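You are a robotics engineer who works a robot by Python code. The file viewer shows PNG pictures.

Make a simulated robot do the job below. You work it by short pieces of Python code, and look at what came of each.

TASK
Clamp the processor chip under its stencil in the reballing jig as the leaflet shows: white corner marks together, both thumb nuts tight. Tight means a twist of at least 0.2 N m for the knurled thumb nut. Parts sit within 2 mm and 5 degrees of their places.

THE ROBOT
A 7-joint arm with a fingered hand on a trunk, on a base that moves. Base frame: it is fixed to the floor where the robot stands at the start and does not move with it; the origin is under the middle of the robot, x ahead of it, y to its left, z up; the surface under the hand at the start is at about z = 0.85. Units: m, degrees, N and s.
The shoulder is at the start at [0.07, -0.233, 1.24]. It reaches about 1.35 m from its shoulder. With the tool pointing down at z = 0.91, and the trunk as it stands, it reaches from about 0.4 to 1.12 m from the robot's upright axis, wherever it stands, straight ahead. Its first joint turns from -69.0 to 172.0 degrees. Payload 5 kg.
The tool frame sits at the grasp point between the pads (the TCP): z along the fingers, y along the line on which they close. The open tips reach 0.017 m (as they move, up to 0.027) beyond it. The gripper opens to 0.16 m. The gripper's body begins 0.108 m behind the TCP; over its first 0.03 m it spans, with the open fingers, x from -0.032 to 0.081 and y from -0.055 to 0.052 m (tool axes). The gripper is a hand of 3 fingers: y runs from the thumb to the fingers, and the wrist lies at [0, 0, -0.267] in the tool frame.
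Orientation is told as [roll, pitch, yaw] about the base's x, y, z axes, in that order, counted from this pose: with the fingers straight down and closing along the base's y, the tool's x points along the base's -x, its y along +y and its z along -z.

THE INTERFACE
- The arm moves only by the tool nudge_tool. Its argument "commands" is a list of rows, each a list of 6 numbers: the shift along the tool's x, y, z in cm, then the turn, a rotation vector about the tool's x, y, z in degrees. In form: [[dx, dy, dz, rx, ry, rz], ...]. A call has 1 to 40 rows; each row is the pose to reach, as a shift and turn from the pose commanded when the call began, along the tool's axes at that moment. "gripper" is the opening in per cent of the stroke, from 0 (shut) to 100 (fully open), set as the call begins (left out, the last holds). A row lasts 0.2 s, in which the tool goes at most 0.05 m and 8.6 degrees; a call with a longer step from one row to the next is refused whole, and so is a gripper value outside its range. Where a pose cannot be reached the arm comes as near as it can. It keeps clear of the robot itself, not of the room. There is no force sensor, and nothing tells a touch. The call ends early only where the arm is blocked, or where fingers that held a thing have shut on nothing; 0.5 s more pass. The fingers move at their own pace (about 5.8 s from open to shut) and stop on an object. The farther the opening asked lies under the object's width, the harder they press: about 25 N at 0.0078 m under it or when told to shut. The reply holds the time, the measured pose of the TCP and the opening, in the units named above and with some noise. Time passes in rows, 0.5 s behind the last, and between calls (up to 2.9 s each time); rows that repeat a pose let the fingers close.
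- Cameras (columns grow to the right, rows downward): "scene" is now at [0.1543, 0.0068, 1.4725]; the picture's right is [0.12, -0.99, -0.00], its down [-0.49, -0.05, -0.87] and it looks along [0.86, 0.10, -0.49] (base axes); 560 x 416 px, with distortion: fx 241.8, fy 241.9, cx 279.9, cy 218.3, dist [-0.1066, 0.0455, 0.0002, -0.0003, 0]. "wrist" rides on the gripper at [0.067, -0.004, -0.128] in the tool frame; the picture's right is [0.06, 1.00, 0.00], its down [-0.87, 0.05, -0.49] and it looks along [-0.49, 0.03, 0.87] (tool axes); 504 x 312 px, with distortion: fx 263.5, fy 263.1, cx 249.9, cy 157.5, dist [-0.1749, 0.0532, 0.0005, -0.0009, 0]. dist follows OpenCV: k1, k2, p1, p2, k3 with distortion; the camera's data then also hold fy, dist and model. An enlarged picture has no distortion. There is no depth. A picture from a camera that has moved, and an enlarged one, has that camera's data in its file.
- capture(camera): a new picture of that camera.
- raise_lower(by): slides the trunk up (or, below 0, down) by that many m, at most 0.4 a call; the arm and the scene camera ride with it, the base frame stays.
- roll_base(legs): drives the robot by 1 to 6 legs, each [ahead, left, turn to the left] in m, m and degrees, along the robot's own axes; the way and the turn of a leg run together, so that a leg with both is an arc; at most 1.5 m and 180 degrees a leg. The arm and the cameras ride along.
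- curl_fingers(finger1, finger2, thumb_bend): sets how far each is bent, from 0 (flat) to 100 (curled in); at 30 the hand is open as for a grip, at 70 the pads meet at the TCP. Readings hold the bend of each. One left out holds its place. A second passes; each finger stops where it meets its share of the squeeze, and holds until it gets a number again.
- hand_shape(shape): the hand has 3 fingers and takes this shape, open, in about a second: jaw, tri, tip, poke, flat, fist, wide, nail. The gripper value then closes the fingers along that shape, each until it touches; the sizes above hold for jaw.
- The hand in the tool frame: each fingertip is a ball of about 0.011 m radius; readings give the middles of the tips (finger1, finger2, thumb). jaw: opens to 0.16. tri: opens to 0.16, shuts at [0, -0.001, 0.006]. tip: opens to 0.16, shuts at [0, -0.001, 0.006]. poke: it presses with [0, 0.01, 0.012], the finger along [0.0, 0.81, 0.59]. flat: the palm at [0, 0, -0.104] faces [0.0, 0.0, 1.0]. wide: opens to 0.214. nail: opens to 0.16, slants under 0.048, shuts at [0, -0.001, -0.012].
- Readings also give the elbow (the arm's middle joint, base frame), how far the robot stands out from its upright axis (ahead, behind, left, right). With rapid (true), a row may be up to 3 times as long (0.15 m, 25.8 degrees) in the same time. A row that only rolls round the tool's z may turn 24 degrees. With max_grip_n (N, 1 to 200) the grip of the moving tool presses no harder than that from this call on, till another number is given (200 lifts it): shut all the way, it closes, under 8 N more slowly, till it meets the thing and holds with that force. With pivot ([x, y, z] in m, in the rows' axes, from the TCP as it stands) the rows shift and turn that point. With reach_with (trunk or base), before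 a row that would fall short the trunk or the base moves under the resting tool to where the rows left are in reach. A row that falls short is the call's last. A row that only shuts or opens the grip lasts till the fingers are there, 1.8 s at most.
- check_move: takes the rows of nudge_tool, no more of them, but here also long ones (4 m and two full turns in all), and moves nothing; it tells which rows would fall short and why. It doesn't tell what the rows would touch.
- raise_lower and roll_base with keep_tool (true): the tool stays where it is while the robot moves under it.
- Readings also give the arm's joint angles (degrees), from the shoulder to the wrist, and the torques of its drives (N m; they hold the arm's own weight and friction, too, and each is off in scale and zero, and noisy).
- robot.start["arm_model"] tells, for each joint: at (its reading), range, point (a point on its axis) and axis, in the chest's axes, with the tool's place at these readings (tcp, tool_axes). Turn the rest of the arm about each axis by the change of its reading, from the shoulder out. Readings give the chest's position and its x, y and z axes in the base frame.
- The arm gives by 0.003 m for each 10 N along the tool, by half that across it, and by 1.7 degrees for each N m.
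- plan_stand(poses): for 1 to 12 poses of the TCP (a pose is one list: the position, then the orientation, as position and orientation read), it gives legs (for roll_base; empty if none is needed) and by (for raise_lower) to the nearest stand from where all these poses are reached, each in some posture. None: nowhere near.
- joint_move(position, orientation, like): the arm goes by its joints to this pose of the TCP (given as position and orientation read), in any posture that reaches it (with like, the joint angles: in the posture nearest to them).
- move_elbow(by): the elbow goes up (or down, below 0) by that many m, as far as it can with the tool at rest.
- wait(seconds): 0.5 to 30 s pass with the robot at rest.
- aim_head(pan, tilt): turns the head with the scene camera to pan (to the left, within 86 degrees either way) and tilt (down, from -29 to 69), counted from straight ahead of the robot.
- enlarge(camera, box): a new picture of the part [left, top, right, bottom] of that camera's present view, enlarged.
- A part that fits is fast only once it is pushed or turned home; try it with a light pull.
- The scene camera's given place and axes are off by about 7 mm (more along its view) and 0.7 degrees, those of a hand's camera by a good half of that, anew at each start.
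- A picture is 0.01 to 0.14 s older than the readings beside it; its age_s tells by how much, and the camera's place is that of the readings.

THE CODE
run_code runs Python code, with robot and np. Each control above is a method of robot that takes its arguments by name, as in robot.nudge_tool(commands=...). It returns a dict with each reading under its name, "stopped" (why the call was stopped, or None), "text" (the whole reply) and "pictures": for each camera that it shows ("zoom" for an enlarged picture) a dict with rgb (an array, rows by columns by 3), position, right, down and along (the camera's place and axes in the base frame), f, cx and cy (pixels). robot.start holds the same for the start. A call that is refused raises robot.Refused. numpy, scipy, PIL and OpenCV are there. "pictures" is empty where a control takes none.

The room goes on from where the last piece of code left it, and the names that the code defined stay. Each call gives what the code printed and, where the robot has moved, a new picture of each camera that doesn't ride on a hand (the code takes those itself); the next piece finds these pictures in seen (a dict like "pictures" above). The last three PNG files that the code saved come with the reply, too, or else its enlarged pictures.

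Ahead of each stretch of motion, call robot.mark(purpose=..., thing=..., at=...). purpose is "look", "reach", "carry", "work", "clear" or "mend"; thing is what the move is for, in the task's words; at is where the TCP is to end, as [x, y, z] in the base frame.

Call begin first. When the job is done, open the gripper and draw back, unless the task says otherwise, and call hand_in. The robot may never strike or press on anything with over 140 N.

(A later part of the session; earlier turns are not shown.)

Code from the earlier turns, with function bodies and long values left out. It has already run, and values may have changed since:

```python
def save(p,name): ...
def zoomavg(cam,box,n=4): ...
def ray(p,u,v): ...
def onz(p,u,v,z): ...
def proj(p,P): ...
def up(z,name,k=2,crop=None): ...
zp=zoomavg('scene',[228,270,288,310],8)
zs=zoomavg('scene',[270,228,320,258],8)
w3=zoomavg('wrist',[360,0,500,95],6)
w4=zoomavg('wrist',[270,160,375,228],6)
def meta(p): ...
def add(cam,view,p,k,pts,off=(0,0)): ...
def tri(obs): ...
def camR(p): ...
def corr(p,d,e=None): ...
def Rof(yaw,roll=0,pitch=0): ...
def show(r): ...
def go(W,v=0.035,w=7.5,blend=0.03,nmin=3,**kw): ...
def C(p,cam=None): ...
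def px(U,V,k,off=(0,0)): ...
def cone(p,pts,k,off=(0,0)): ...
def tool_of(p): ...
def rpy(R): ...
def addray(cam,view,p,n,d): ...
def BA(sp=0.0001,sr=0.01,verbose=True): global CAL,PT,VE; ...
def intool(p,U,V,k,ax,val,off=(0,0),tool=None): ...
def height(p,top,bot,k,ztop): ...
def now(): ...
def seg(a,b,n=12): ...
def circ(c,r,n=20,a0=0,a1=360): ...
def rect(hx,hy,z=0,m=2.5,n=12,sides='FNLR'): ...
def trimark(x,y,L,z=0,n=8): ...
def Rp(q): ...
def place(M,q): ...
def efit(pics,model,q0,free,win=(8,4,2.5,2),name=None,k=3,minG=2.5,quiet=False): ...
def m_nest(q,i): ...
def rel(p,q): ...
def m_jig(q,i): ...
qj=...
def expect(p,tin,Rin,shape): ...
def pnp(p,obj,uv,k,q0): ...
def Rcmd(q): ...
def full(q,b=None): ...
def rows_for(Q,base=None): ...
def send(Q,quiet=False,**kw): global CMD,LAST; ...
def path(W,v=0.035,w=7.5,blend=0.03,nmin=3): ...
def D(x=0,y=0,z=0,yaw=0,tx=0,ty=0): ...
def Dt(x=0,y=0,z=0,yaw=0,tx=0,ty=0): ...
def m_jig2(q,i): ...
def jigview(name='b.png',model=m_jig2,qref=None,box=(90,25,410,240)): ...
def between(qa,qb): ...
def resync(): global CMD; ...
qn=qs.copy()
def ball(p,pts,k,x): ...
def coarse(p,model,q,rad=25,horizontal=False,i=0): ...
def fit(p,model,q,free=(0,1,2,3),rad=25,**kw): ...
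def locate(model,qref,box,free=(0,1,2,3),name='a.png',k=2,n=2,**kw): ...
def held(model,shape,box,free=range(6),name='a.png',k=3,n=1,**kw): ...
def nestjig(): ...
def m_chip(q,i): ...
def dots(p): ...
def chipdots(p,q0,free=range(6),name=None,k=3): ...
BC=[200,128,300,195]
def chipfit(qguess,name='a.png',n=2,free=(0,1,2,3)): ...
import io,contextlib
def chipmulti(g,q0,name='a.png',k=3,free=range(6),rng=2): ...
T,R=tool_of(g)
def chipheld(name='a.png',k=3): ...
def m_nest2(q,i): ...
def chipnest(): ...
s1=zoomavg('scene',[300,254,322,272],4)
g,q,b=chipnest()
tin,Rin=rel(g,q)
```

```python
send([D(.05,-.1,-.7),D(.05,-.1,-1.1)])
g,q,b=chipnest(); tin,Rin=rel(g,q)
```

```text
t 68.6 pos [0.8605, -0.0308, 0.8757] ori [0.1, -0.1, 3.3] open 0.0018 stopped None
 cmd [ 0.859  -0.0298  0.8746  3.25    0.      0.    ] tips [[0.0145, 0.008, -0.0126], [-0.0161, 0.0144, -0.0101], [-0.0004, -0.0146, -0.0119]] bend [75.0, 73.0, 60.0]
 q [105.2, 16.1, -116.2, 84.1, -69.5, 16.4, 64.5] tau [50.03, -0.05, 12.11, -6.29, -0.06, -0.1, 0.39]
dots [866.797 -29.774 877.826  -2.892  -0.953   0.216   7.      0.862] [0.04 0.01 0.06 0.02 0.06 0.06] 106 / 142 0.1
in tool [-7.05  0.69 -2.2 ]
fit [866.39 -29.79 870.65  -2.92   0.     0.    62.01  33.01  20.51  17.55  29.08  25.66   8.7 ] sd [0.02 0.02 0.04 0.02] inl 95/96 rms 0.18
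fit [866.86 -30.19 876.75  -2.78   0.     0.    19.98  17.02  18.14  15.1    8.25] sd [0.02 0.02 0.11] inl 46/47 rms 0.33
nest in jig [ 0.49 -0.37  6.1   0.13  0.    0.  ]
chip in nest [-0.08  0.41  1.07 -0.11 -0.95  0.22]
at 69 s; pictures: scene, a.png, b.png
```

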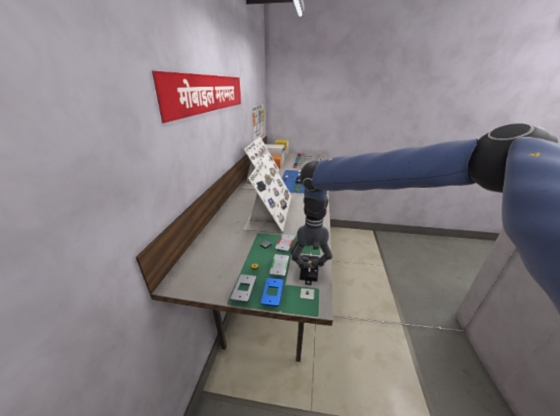

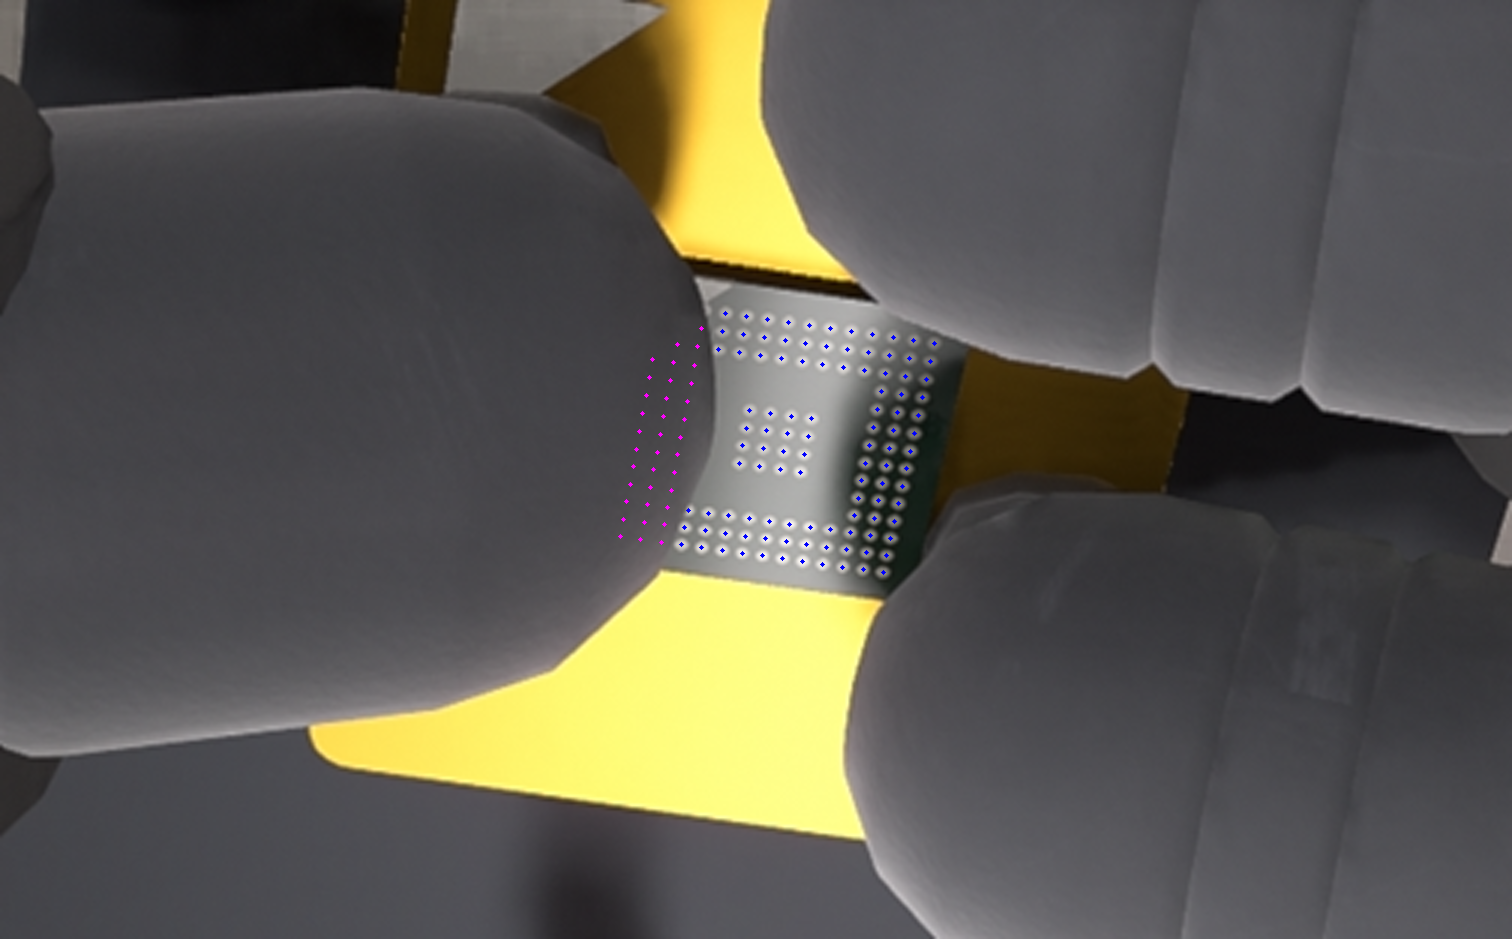

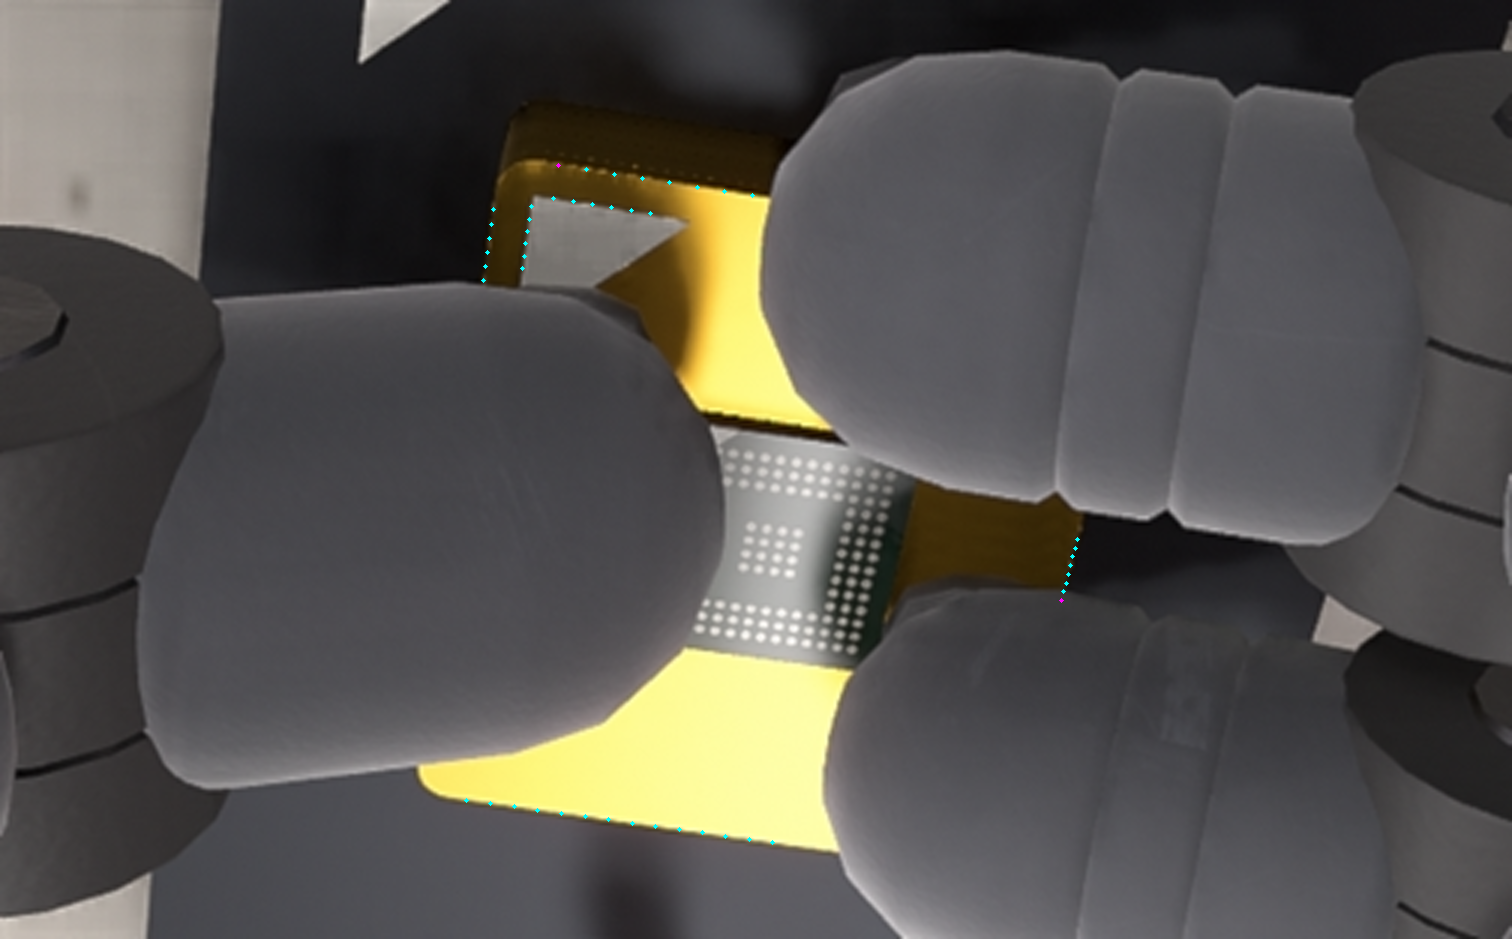

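```python
robot.mark(purpose='clear',thing='processor chip',at=[0.859,-0.030,0.875])
send([D(0,-.25,0)],gripper=11)
g=zoomavg('wrist',BC,3); up(g,'a.png',3)
s1=zoomavg('scene',[300,254,322,272],4); up(s1,'c.png',2)
```

```text
t 70.1 pos [0.8587, -0.031, 0.8742] ori [0.1, 0.0, 3.3] open 0.0188 stopped None
 cmd [ 0.859  -0.03    0.8746  3.25    0.      0.    ] tips [[0.0151, 0.019, -0.012], [-0.0155, 0.0193, -0.0112], [0.0, -0.0222, -0.013]] bend [71.0, 71.0, 56.0]
 q [105.2, 16.1, -116.2, 84.1, -69.6, 16.4, 64.5] tau [51.57, -0.3, 13.03, -6.78, 0.14, -0.09, 0.43]
at 70 s; pictures: scene, a.png, c.png
```

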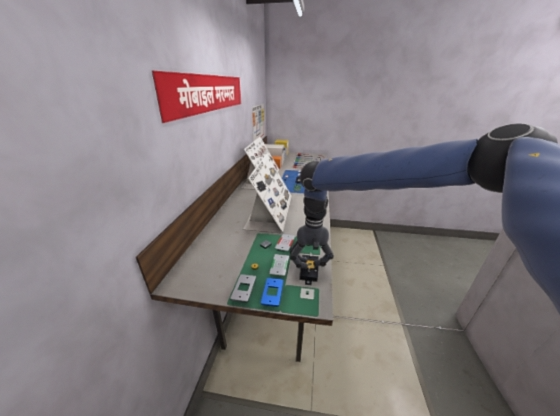

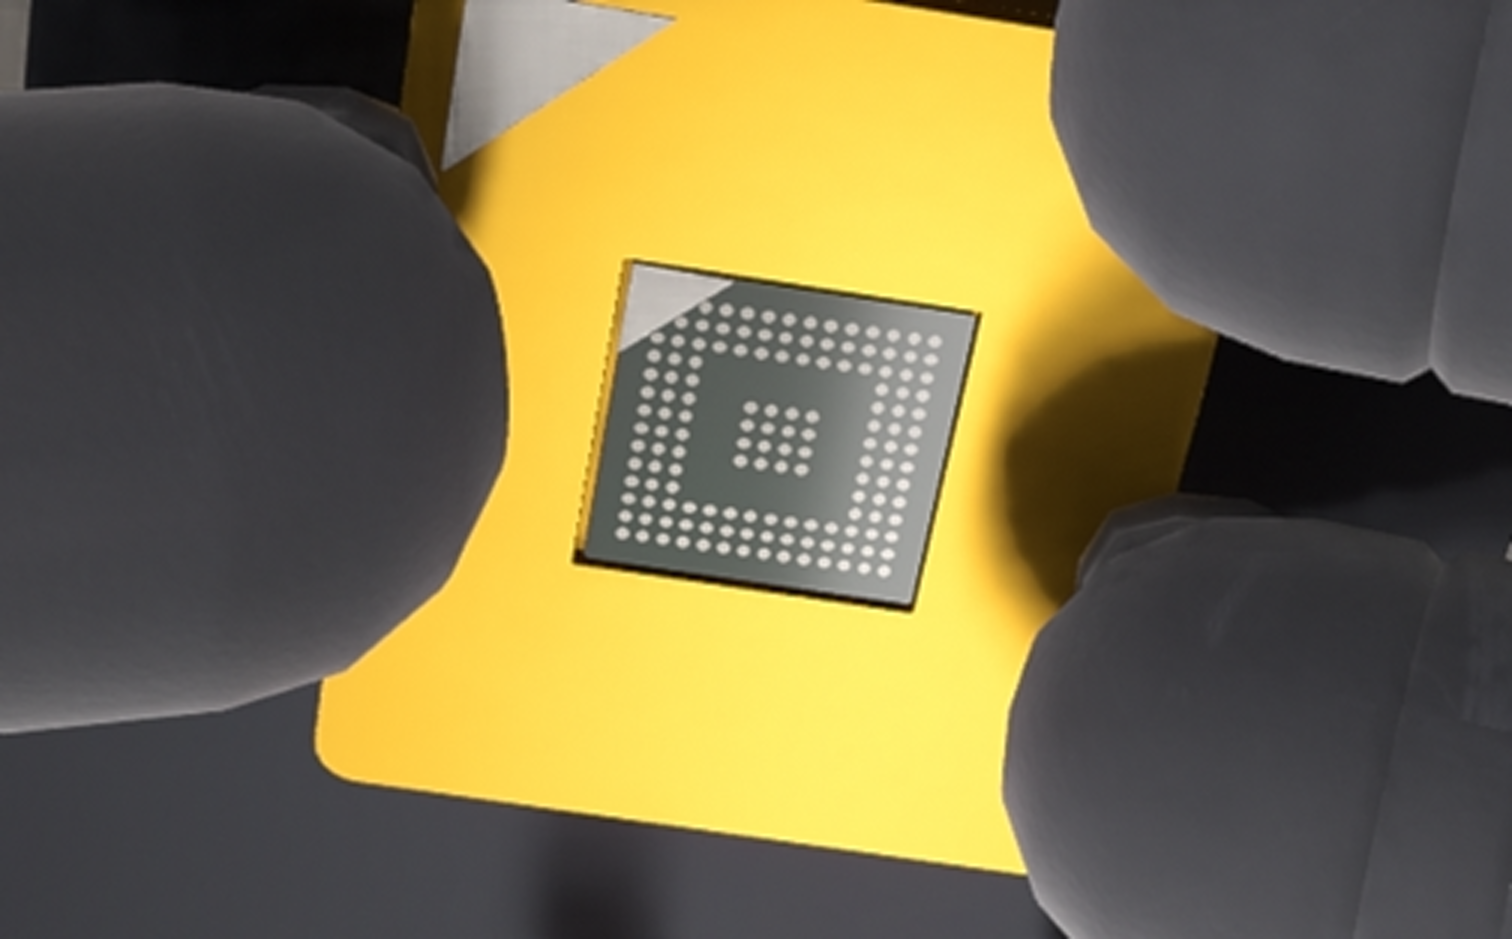

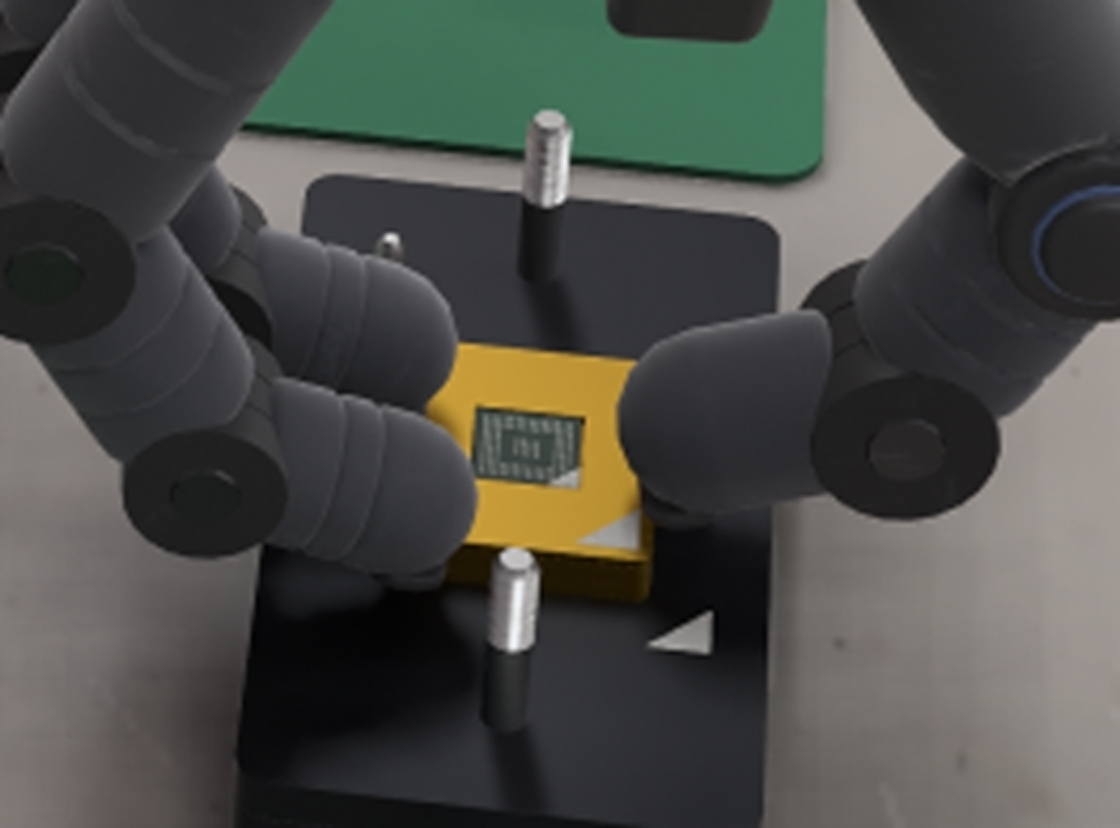

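```python
tin=tin+[0,0,1.1]; g,q,b=chipnest()
def holes(rb,rp,z=0): return np.vstack([circ((45,0,z),rb),circ((-45,0,z),rb),circ((31,20,z),rp,14)])
def m_plate(q,i): return np.vstack([rect(q[6],q[7],m=6,n=20),rect(q[8],q[9],m=4),holes(q[10],q[11])])
def m_sten(q,i): return np.vstack([rect(q[6],q[7],m=6,n=20),holes(q[10],q[11])])
def q_from(a,b):
    c=(PT[a]+PT[b])*500; d=PT[a]-PT[b]; return [*c,np.degrees(np.arctan2(d[1],d[0])),0,0]
print(onz(C(zp),*px(612,655,2),.8658),onz(C(zp),*px(948,685,2),.8658))
qb=efit([w3,zp],m_plate,q_from('bF','bN')+[59,28.5,21,18,3.5,2.5],[0,1,2,3,6,7,8,9,10,11],win=(5,3,2,2),name='a.png',k=2)
qg=efit([w3,zp],m_plate,q_from('gN','gF')+[59,28.5,18,18,3.5,2.5],[0,1,2,3,6,7,8,9,10,11],win=(5,3,2,2),name='b.png',k=2)
qr=efit([w4,zs],m_sten,q_from('rF','rN')+[59,28.5,18,18,3.5,2.5],[0,1,2,3,6,7,10,11],win=(5,3,2,2),name='c.png',k=2)
```

```text
dots [866.357 -27.864 876.162  -2.839   0.013  -0.142   7.      0.862] [0.01 0.   0.03 0.01 0.03 0.03] 142 / 142 0.07
in tool [-7.17  0.75 -1.78]
fit [865.85 -27.64 870.29  -2.96   0.     0.    62.01  33.01  20.51  17.55  29.08  25.66   8.7 ] sd [0.02 0.02 0.05 0.03] inl 101/103 rms 0.21
fit [866.34 -28.02 876.39  -2.84   0.     0.    19.98  17.02  18.14  15.1    8.25] sd [0.02 0.03 0.12] inl 47/47 rms 0.31
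nest in jig [ 0.52 -0.36  6.1   0.12  0.    0.  ]
chip in nest [ 0.    0.16 -0.23  0.    0.01 -0.14]
[0.67082625 0.12354582 0.8658    ] [0.67088142 0.06588115 0.8658    ]
fit [726.8   93.82 865.68  -1.44   0.     0.    58.01  28.93  20.8   17.76   3.35   2.36] sd [0.03 0.02 0.04 0.03 0.03 0.02 0.03 0.04 0.02 0.04] inl 342/343 rms 0.35
fit [731.49 192.57 867.74 177.1    0.     0.    58.07  28.99  17.95  17.92   3.3    2.37] sd [0.01 0.01 0.02 0.02 0.02 0.02 0.02 0.02 0.01 0.02] inl 364/364 rms 0.23
fit [1023.6    76.21  860.49  -12.03    0.      0.     58.18   29.13   18.     18.      3.29    2.24] sd [0.03 0.01 0.03 0.01 0.01 0.01 0.01 0.02] inl 268/268 rms 0.18
at 70 s; pictures: a.png, b.png, c.png
```

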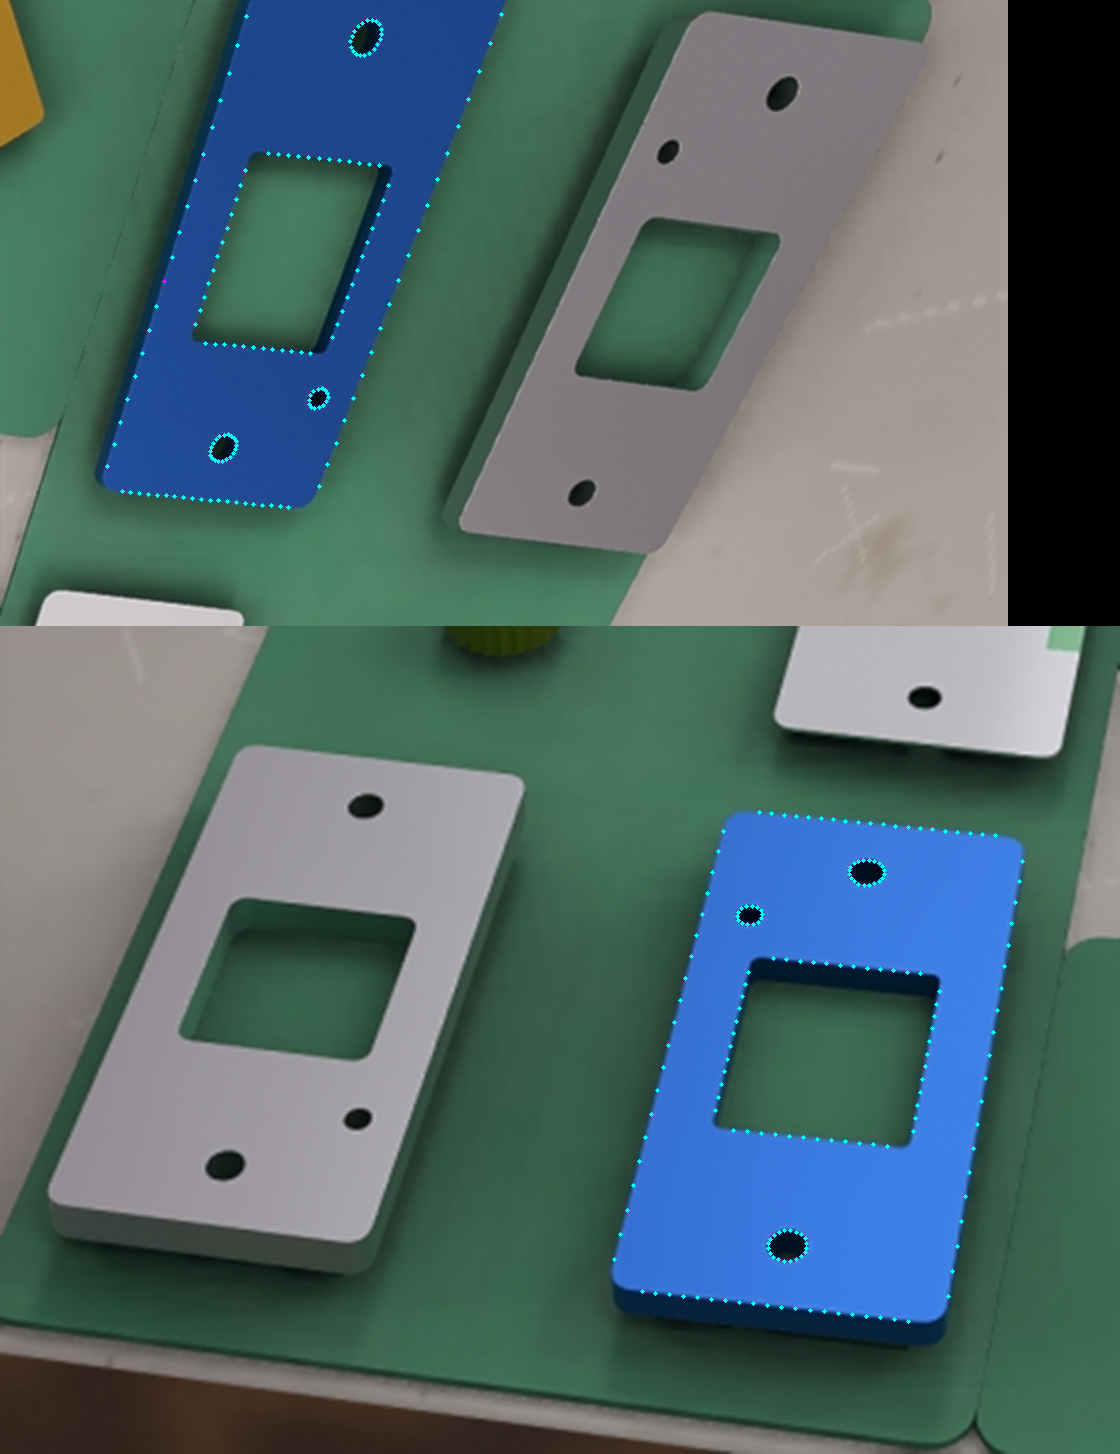

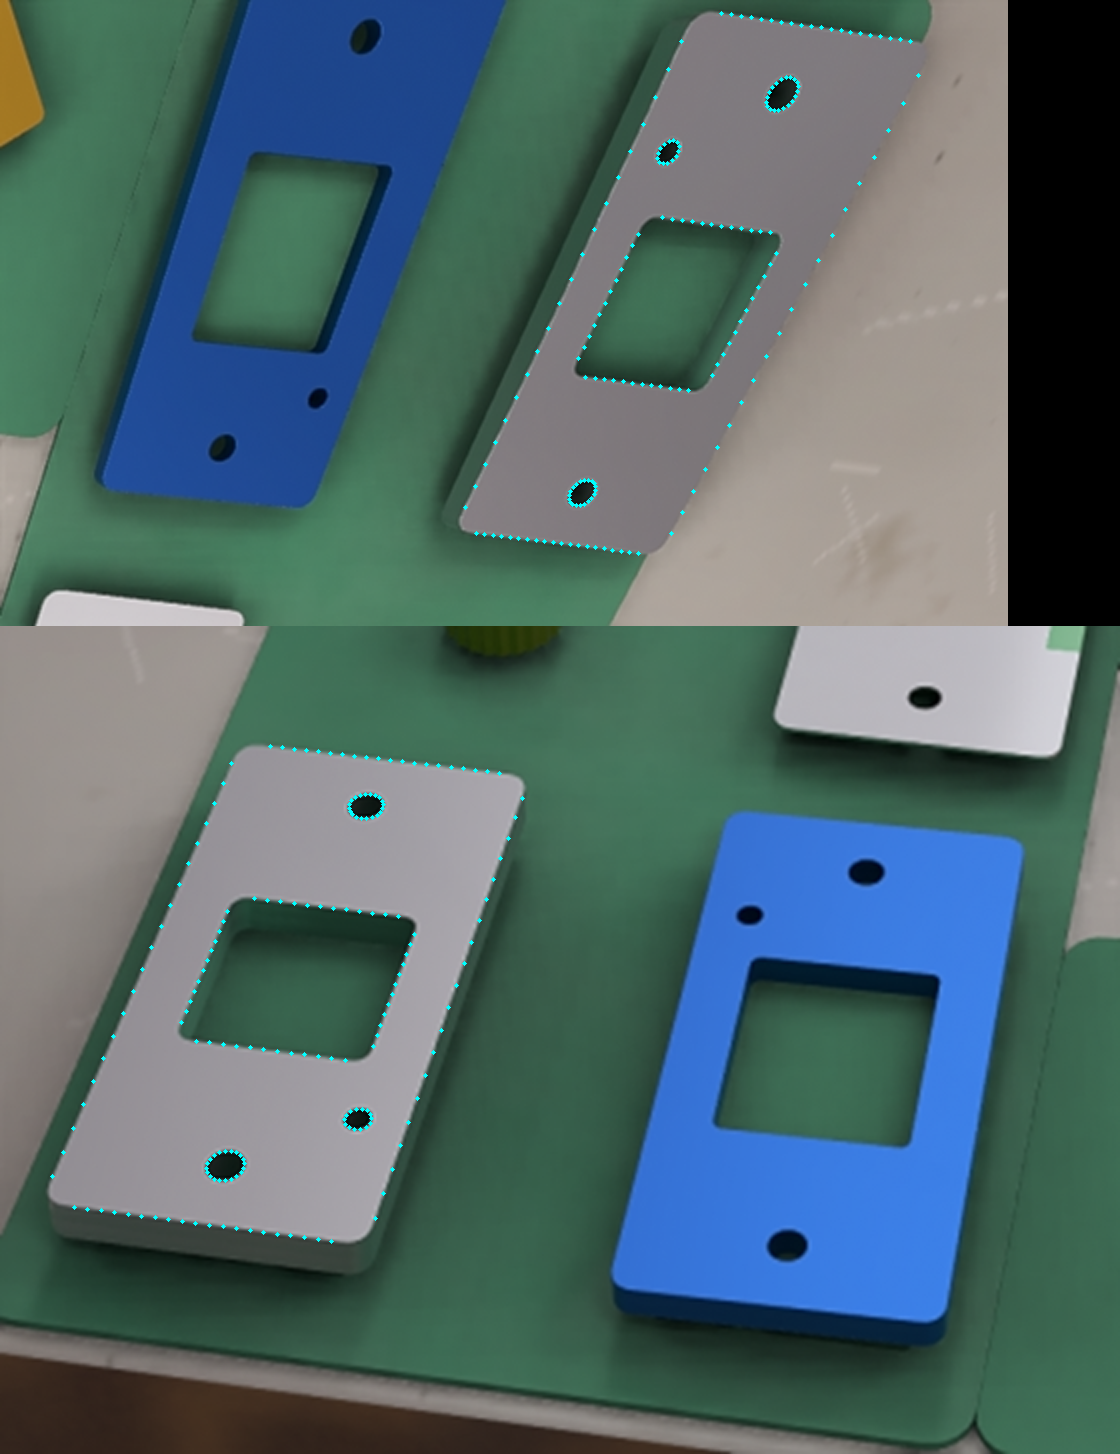

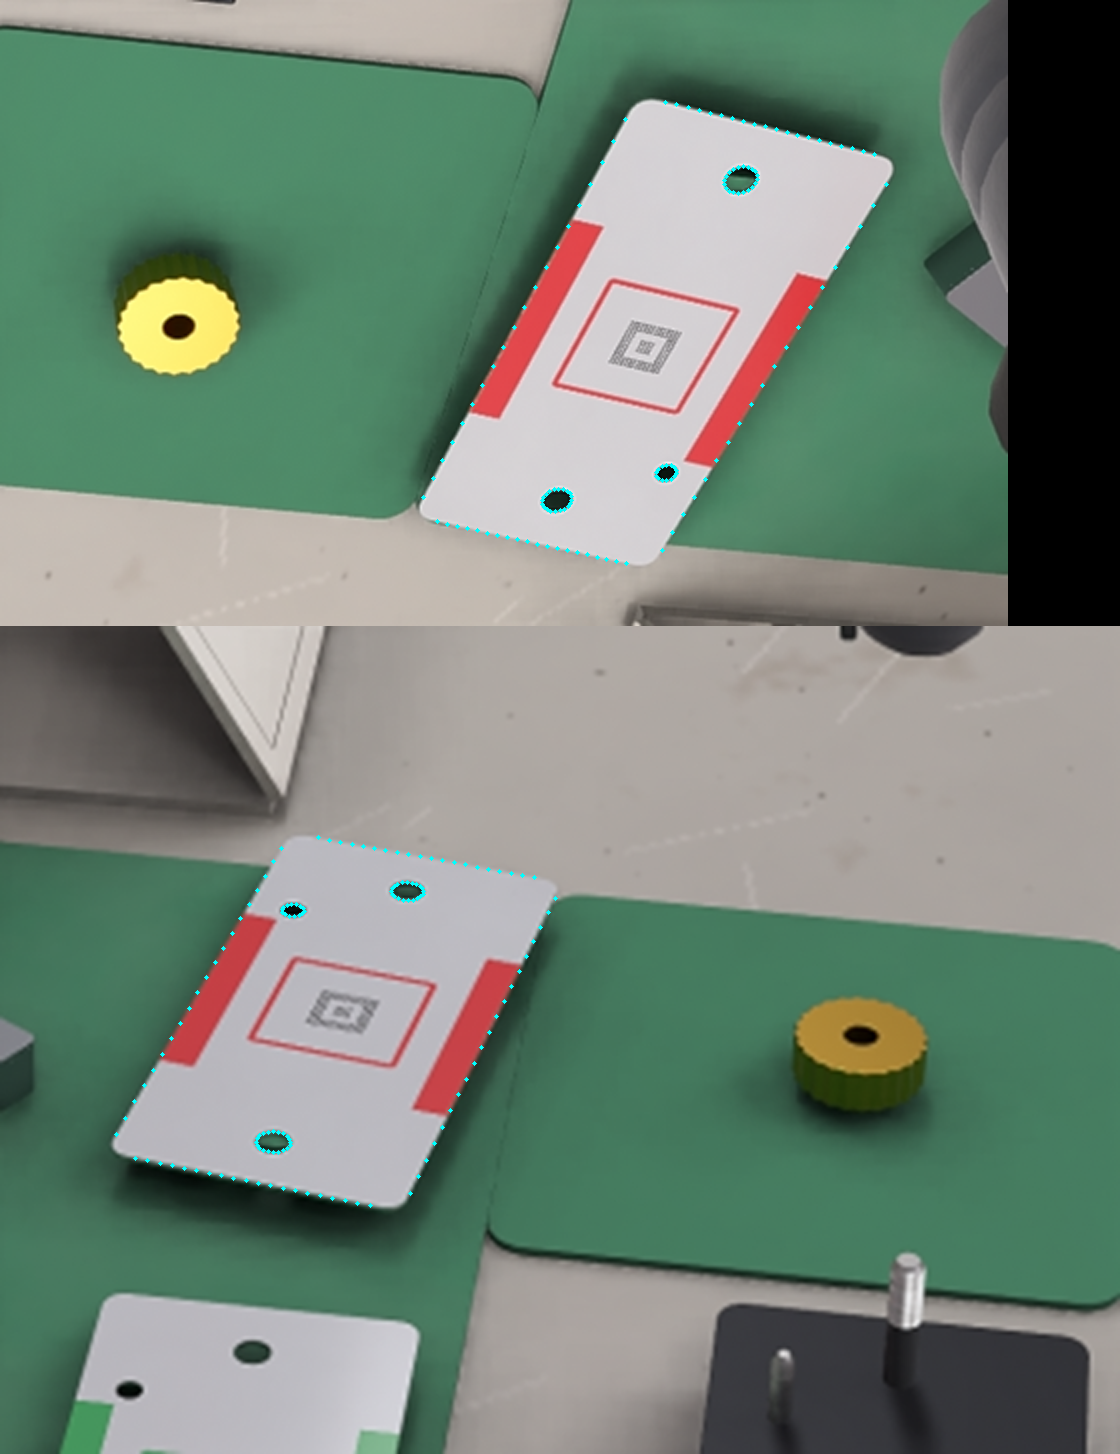

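```python
robot.mark(purpose='reach',thing='blue spacer plate',at=[0.7268,0.0938,0.860])
go([[.857,-.026,.912,3],[.735,.087,.912,-1],[.7268,.0938,.880,-1.44]],v=.03,blend=.025,gripper=36.5)
BP=[100,20,400,300]
g,q,Tt=locate(m_plate,qb,BP,k=3)
s1=zoomavg('scene',[245,268,300,308],3); up(s1,'b.png',2)
```

```text
t 72.7 pos [0.7261, 0.0937, 0.8814] ori [-0.2, -0.1, -1.4] open 0.0587 stopped None
 cmd [ 0.7268  0.0938  0.88   -1.44    0.      0.    ] tips [[0.0154, 0.0403, -0.0035], [-0.0154, 0.0393, -0.0044], [-0.0003, -0.0404, -0.0053]] bend [57.0, 58.0, 42.0]
 q [107.2, 9.4, -113.1, 98.2, -68.0, 13.6, 89.5] tau [47.53, 1.67, 13.42, -5.6, -0.01, 0.02, 0.4]
fit [728.23  92.53 866.86  -1.45   0.     0.    58.01  28.93  20.8   17.76   3.35   2.36] sd [0.02 0.02 0.05 0.03] inl 182/182 rms 0.18
true tcp [0.7258 0.0947 0.88  ] rpy [-0.31 -0.27 -1.42] true-cmd [-1.   0.9  0. ] part in tool [-0.92 -0.81 14.34]
at 73 s; pictures: scene, a.png, b.png
```

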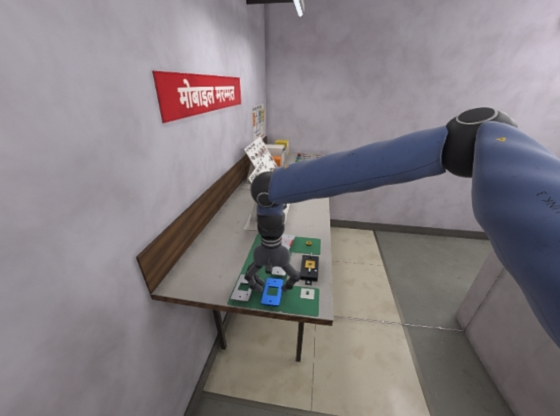

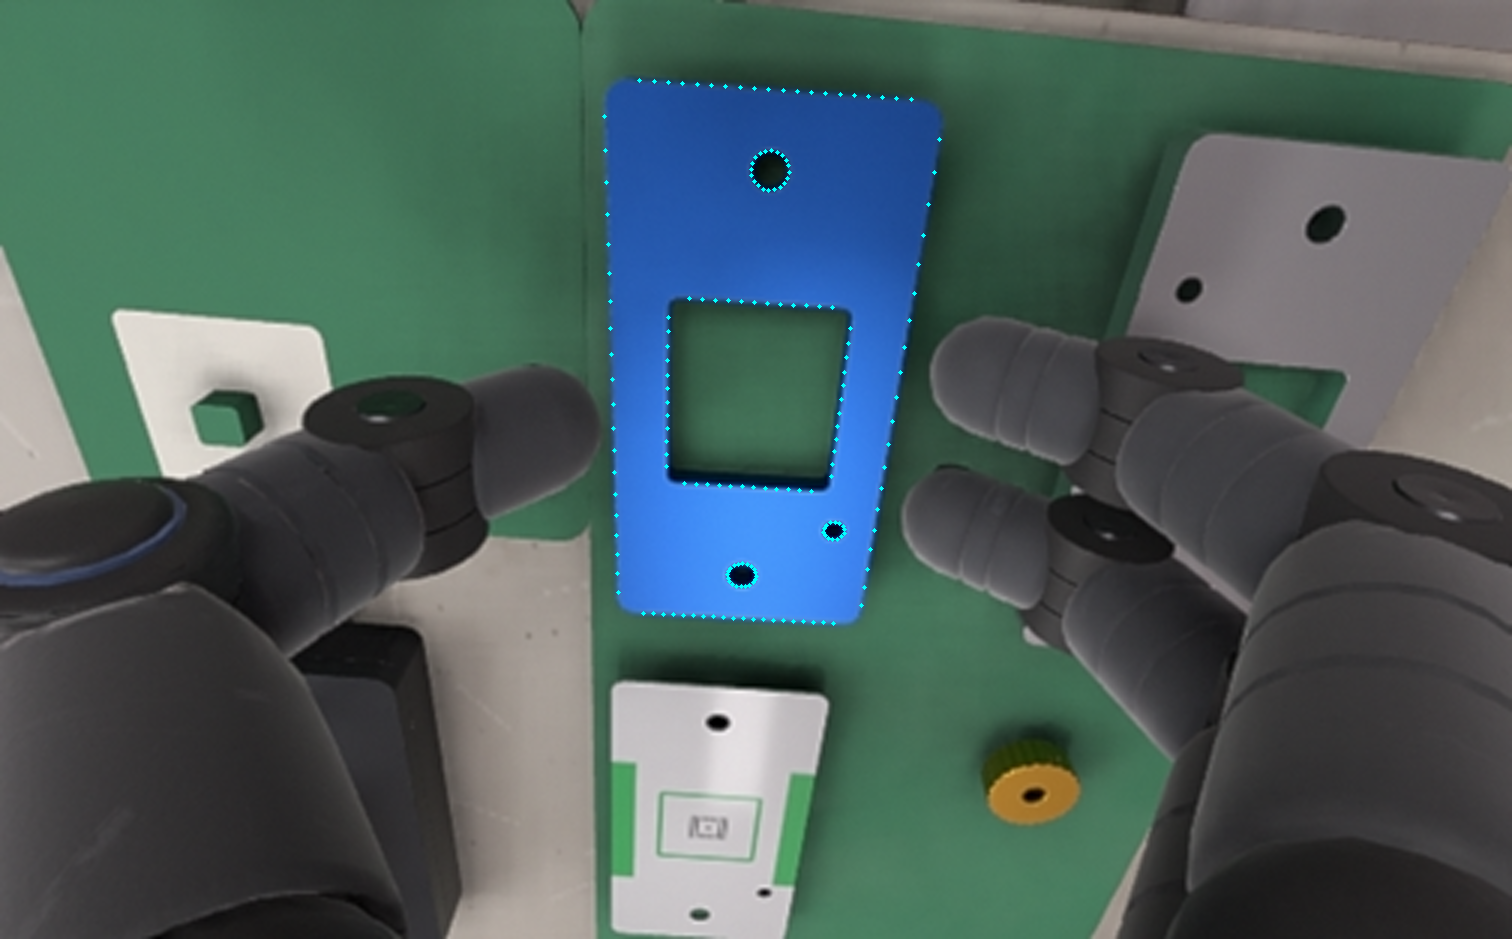

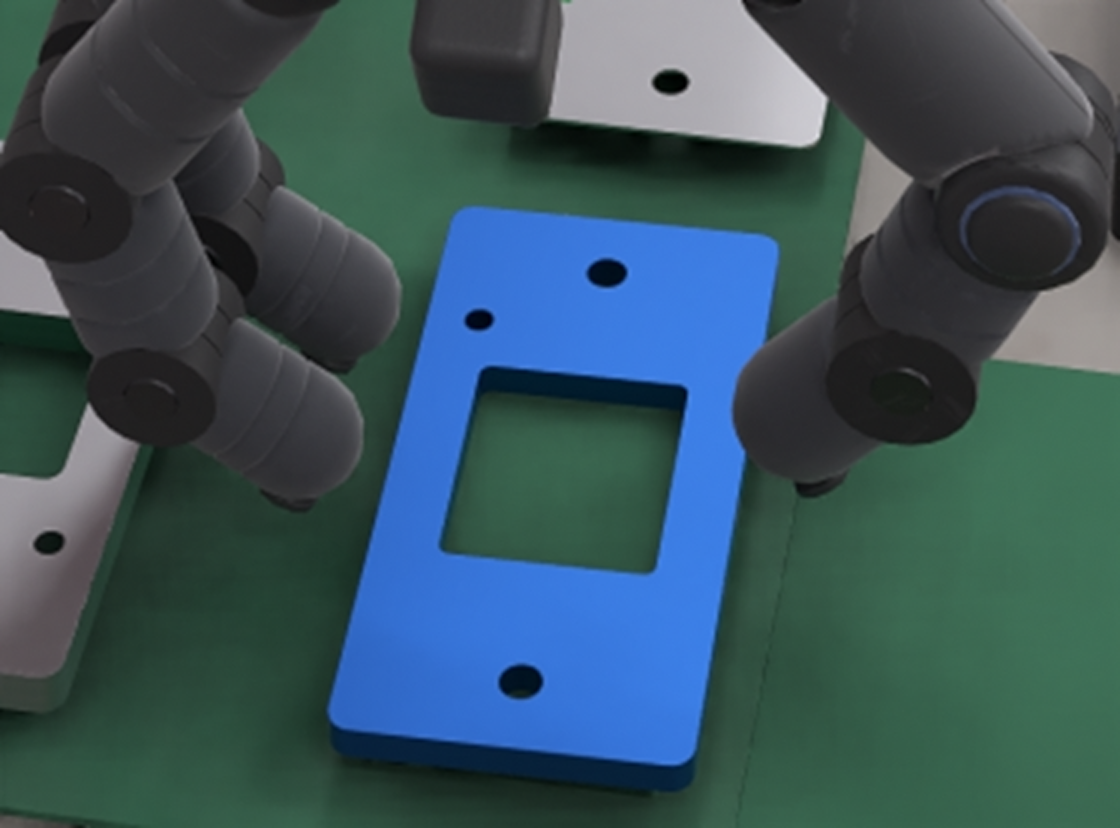

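```python
go([Dt(-.9,-.8,-12),Dt(-.9,-.8,-19.5)],v=.007,gripper=33.3)
g,q,Tt=locate(m_plate,qb,BP,k=3)
s1=zoomavg('scene',[252,275,295,305],3); up(s1,'b.png',2)
```

```text
t 73.9 pos [0.7277, 0.0938, 0.8628] ori [-0.2, -0.1, -1.6] open 0.0548 stopped None
 cmd [ 0.7277  0.093   0.8605 -1.44    0.      0.    ] tips [[0.0153, 0.0373, -0.007], [-0.015, 0.0371, -0.0068], [0.0004, -0.0381, -0.0067]] bend [59.0, 59.0, 44.0]
 q [105.8, 9.3, -113.7, 97.6, -67.4, 12.3, 89.1] tau [44.1, 1.25, 11.34, -5.29, -0.05, -0.22, 0.37]
fit [727.19  94.93 866.41  -1.42   0.     0.    58.01  28.93  20.8   17.76   3.35   2.36] sd [0.02 0.02 0.04 0.03] inl 176/179 rms 0.18
true tcp [0.7283 0.0937 0.8615] rpy [-0.17 -0.29 -1.42] true-cmd [0.6 0.8 1. ] part in tool [ 1.5   0.03 -4.19]
at 74 s; pictures: scene, a.png, b.png
```

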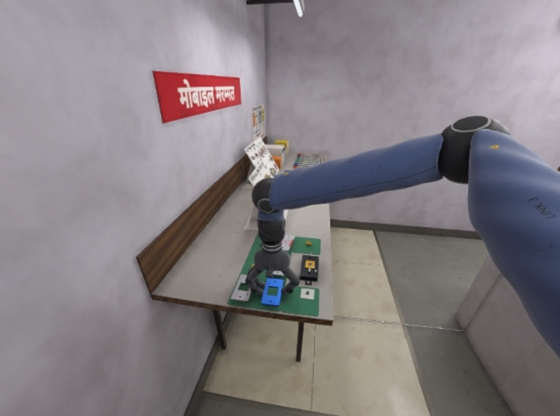

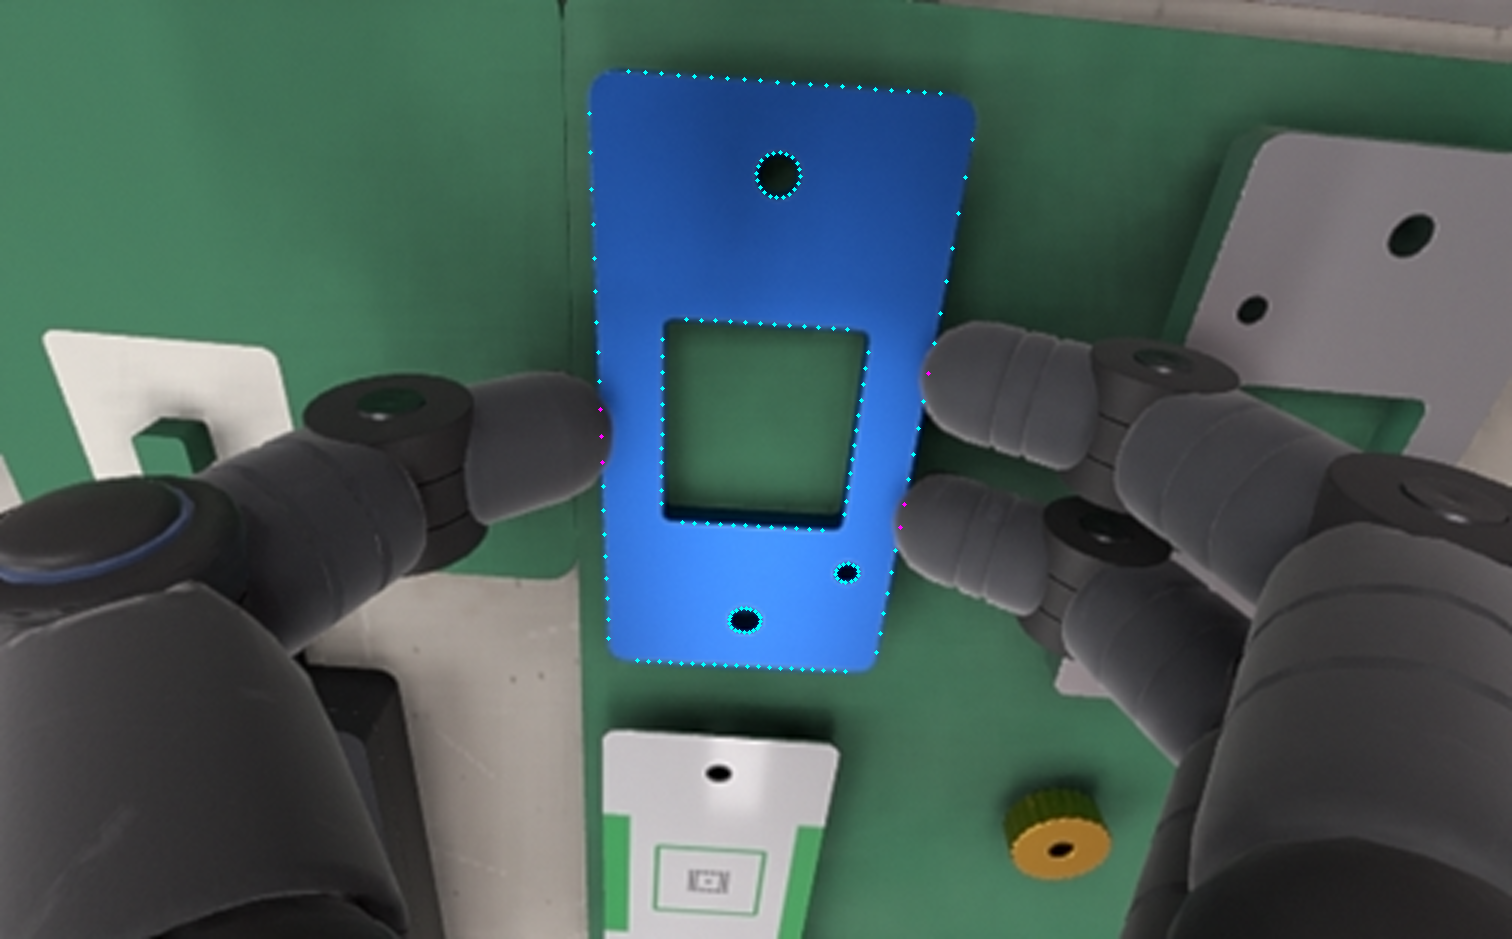

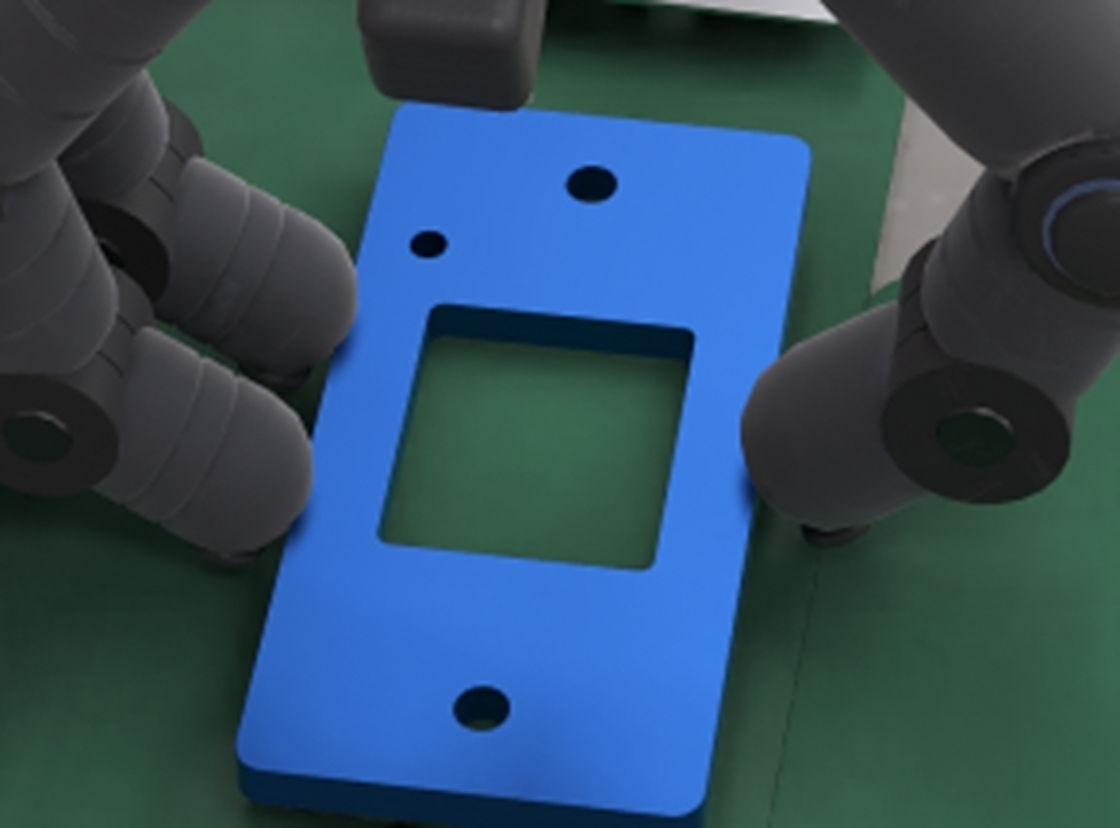

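```python
send([D(z=.5)]*5,gripper=0,max_grip_n=20)
g,q,Tt=locate(m_plate,qb,BP,free=range(6),k=2); tin,Rin=rel(g,q)
s1=zoomavg('scene',[252,275,295,305],3); up(s1,'b.png',2.5)
```

```text
t 75.1 pos [0.7277, 0.0936, 0.8623] ori [-0.2, -0.1, -1.6] open 0.0546 stopped None
 cmd [ 0.7277  0.093   0.861  -1.44    0.      0.    ] tips [[0.0153, 0.0373, -0.007], [-0.015, 0.0371, -0.0068], [-0.0002, -0.0377, -0.008]] bend [59.0, 59.0, 44.0]
 q [105.8, 9.3, -113.7, 97.7, -67.4, 12.3, 89.1] tau [44.99, 2.6, 11.95, -4.63, 0.13, -0.26, 0.42]
fit [727.13  94.97 866.56  -1.41  -0.13   0.04  58.01  28.93  20.8   17.76   3.35   2.36] sd [0.02 0.02 0.06 0.03 0.14 0.06] inl 176/179 rms 0.19
true tcp [0.7284 0.0936 0.8609] rpy [-0.14 -0.29 -1.42] true-cmd [ 0.7  0.6 -0.1] part in tool [ 1.57  0.21 -4.83]
at 75 s; pictures: scene, a.png, b.png
```

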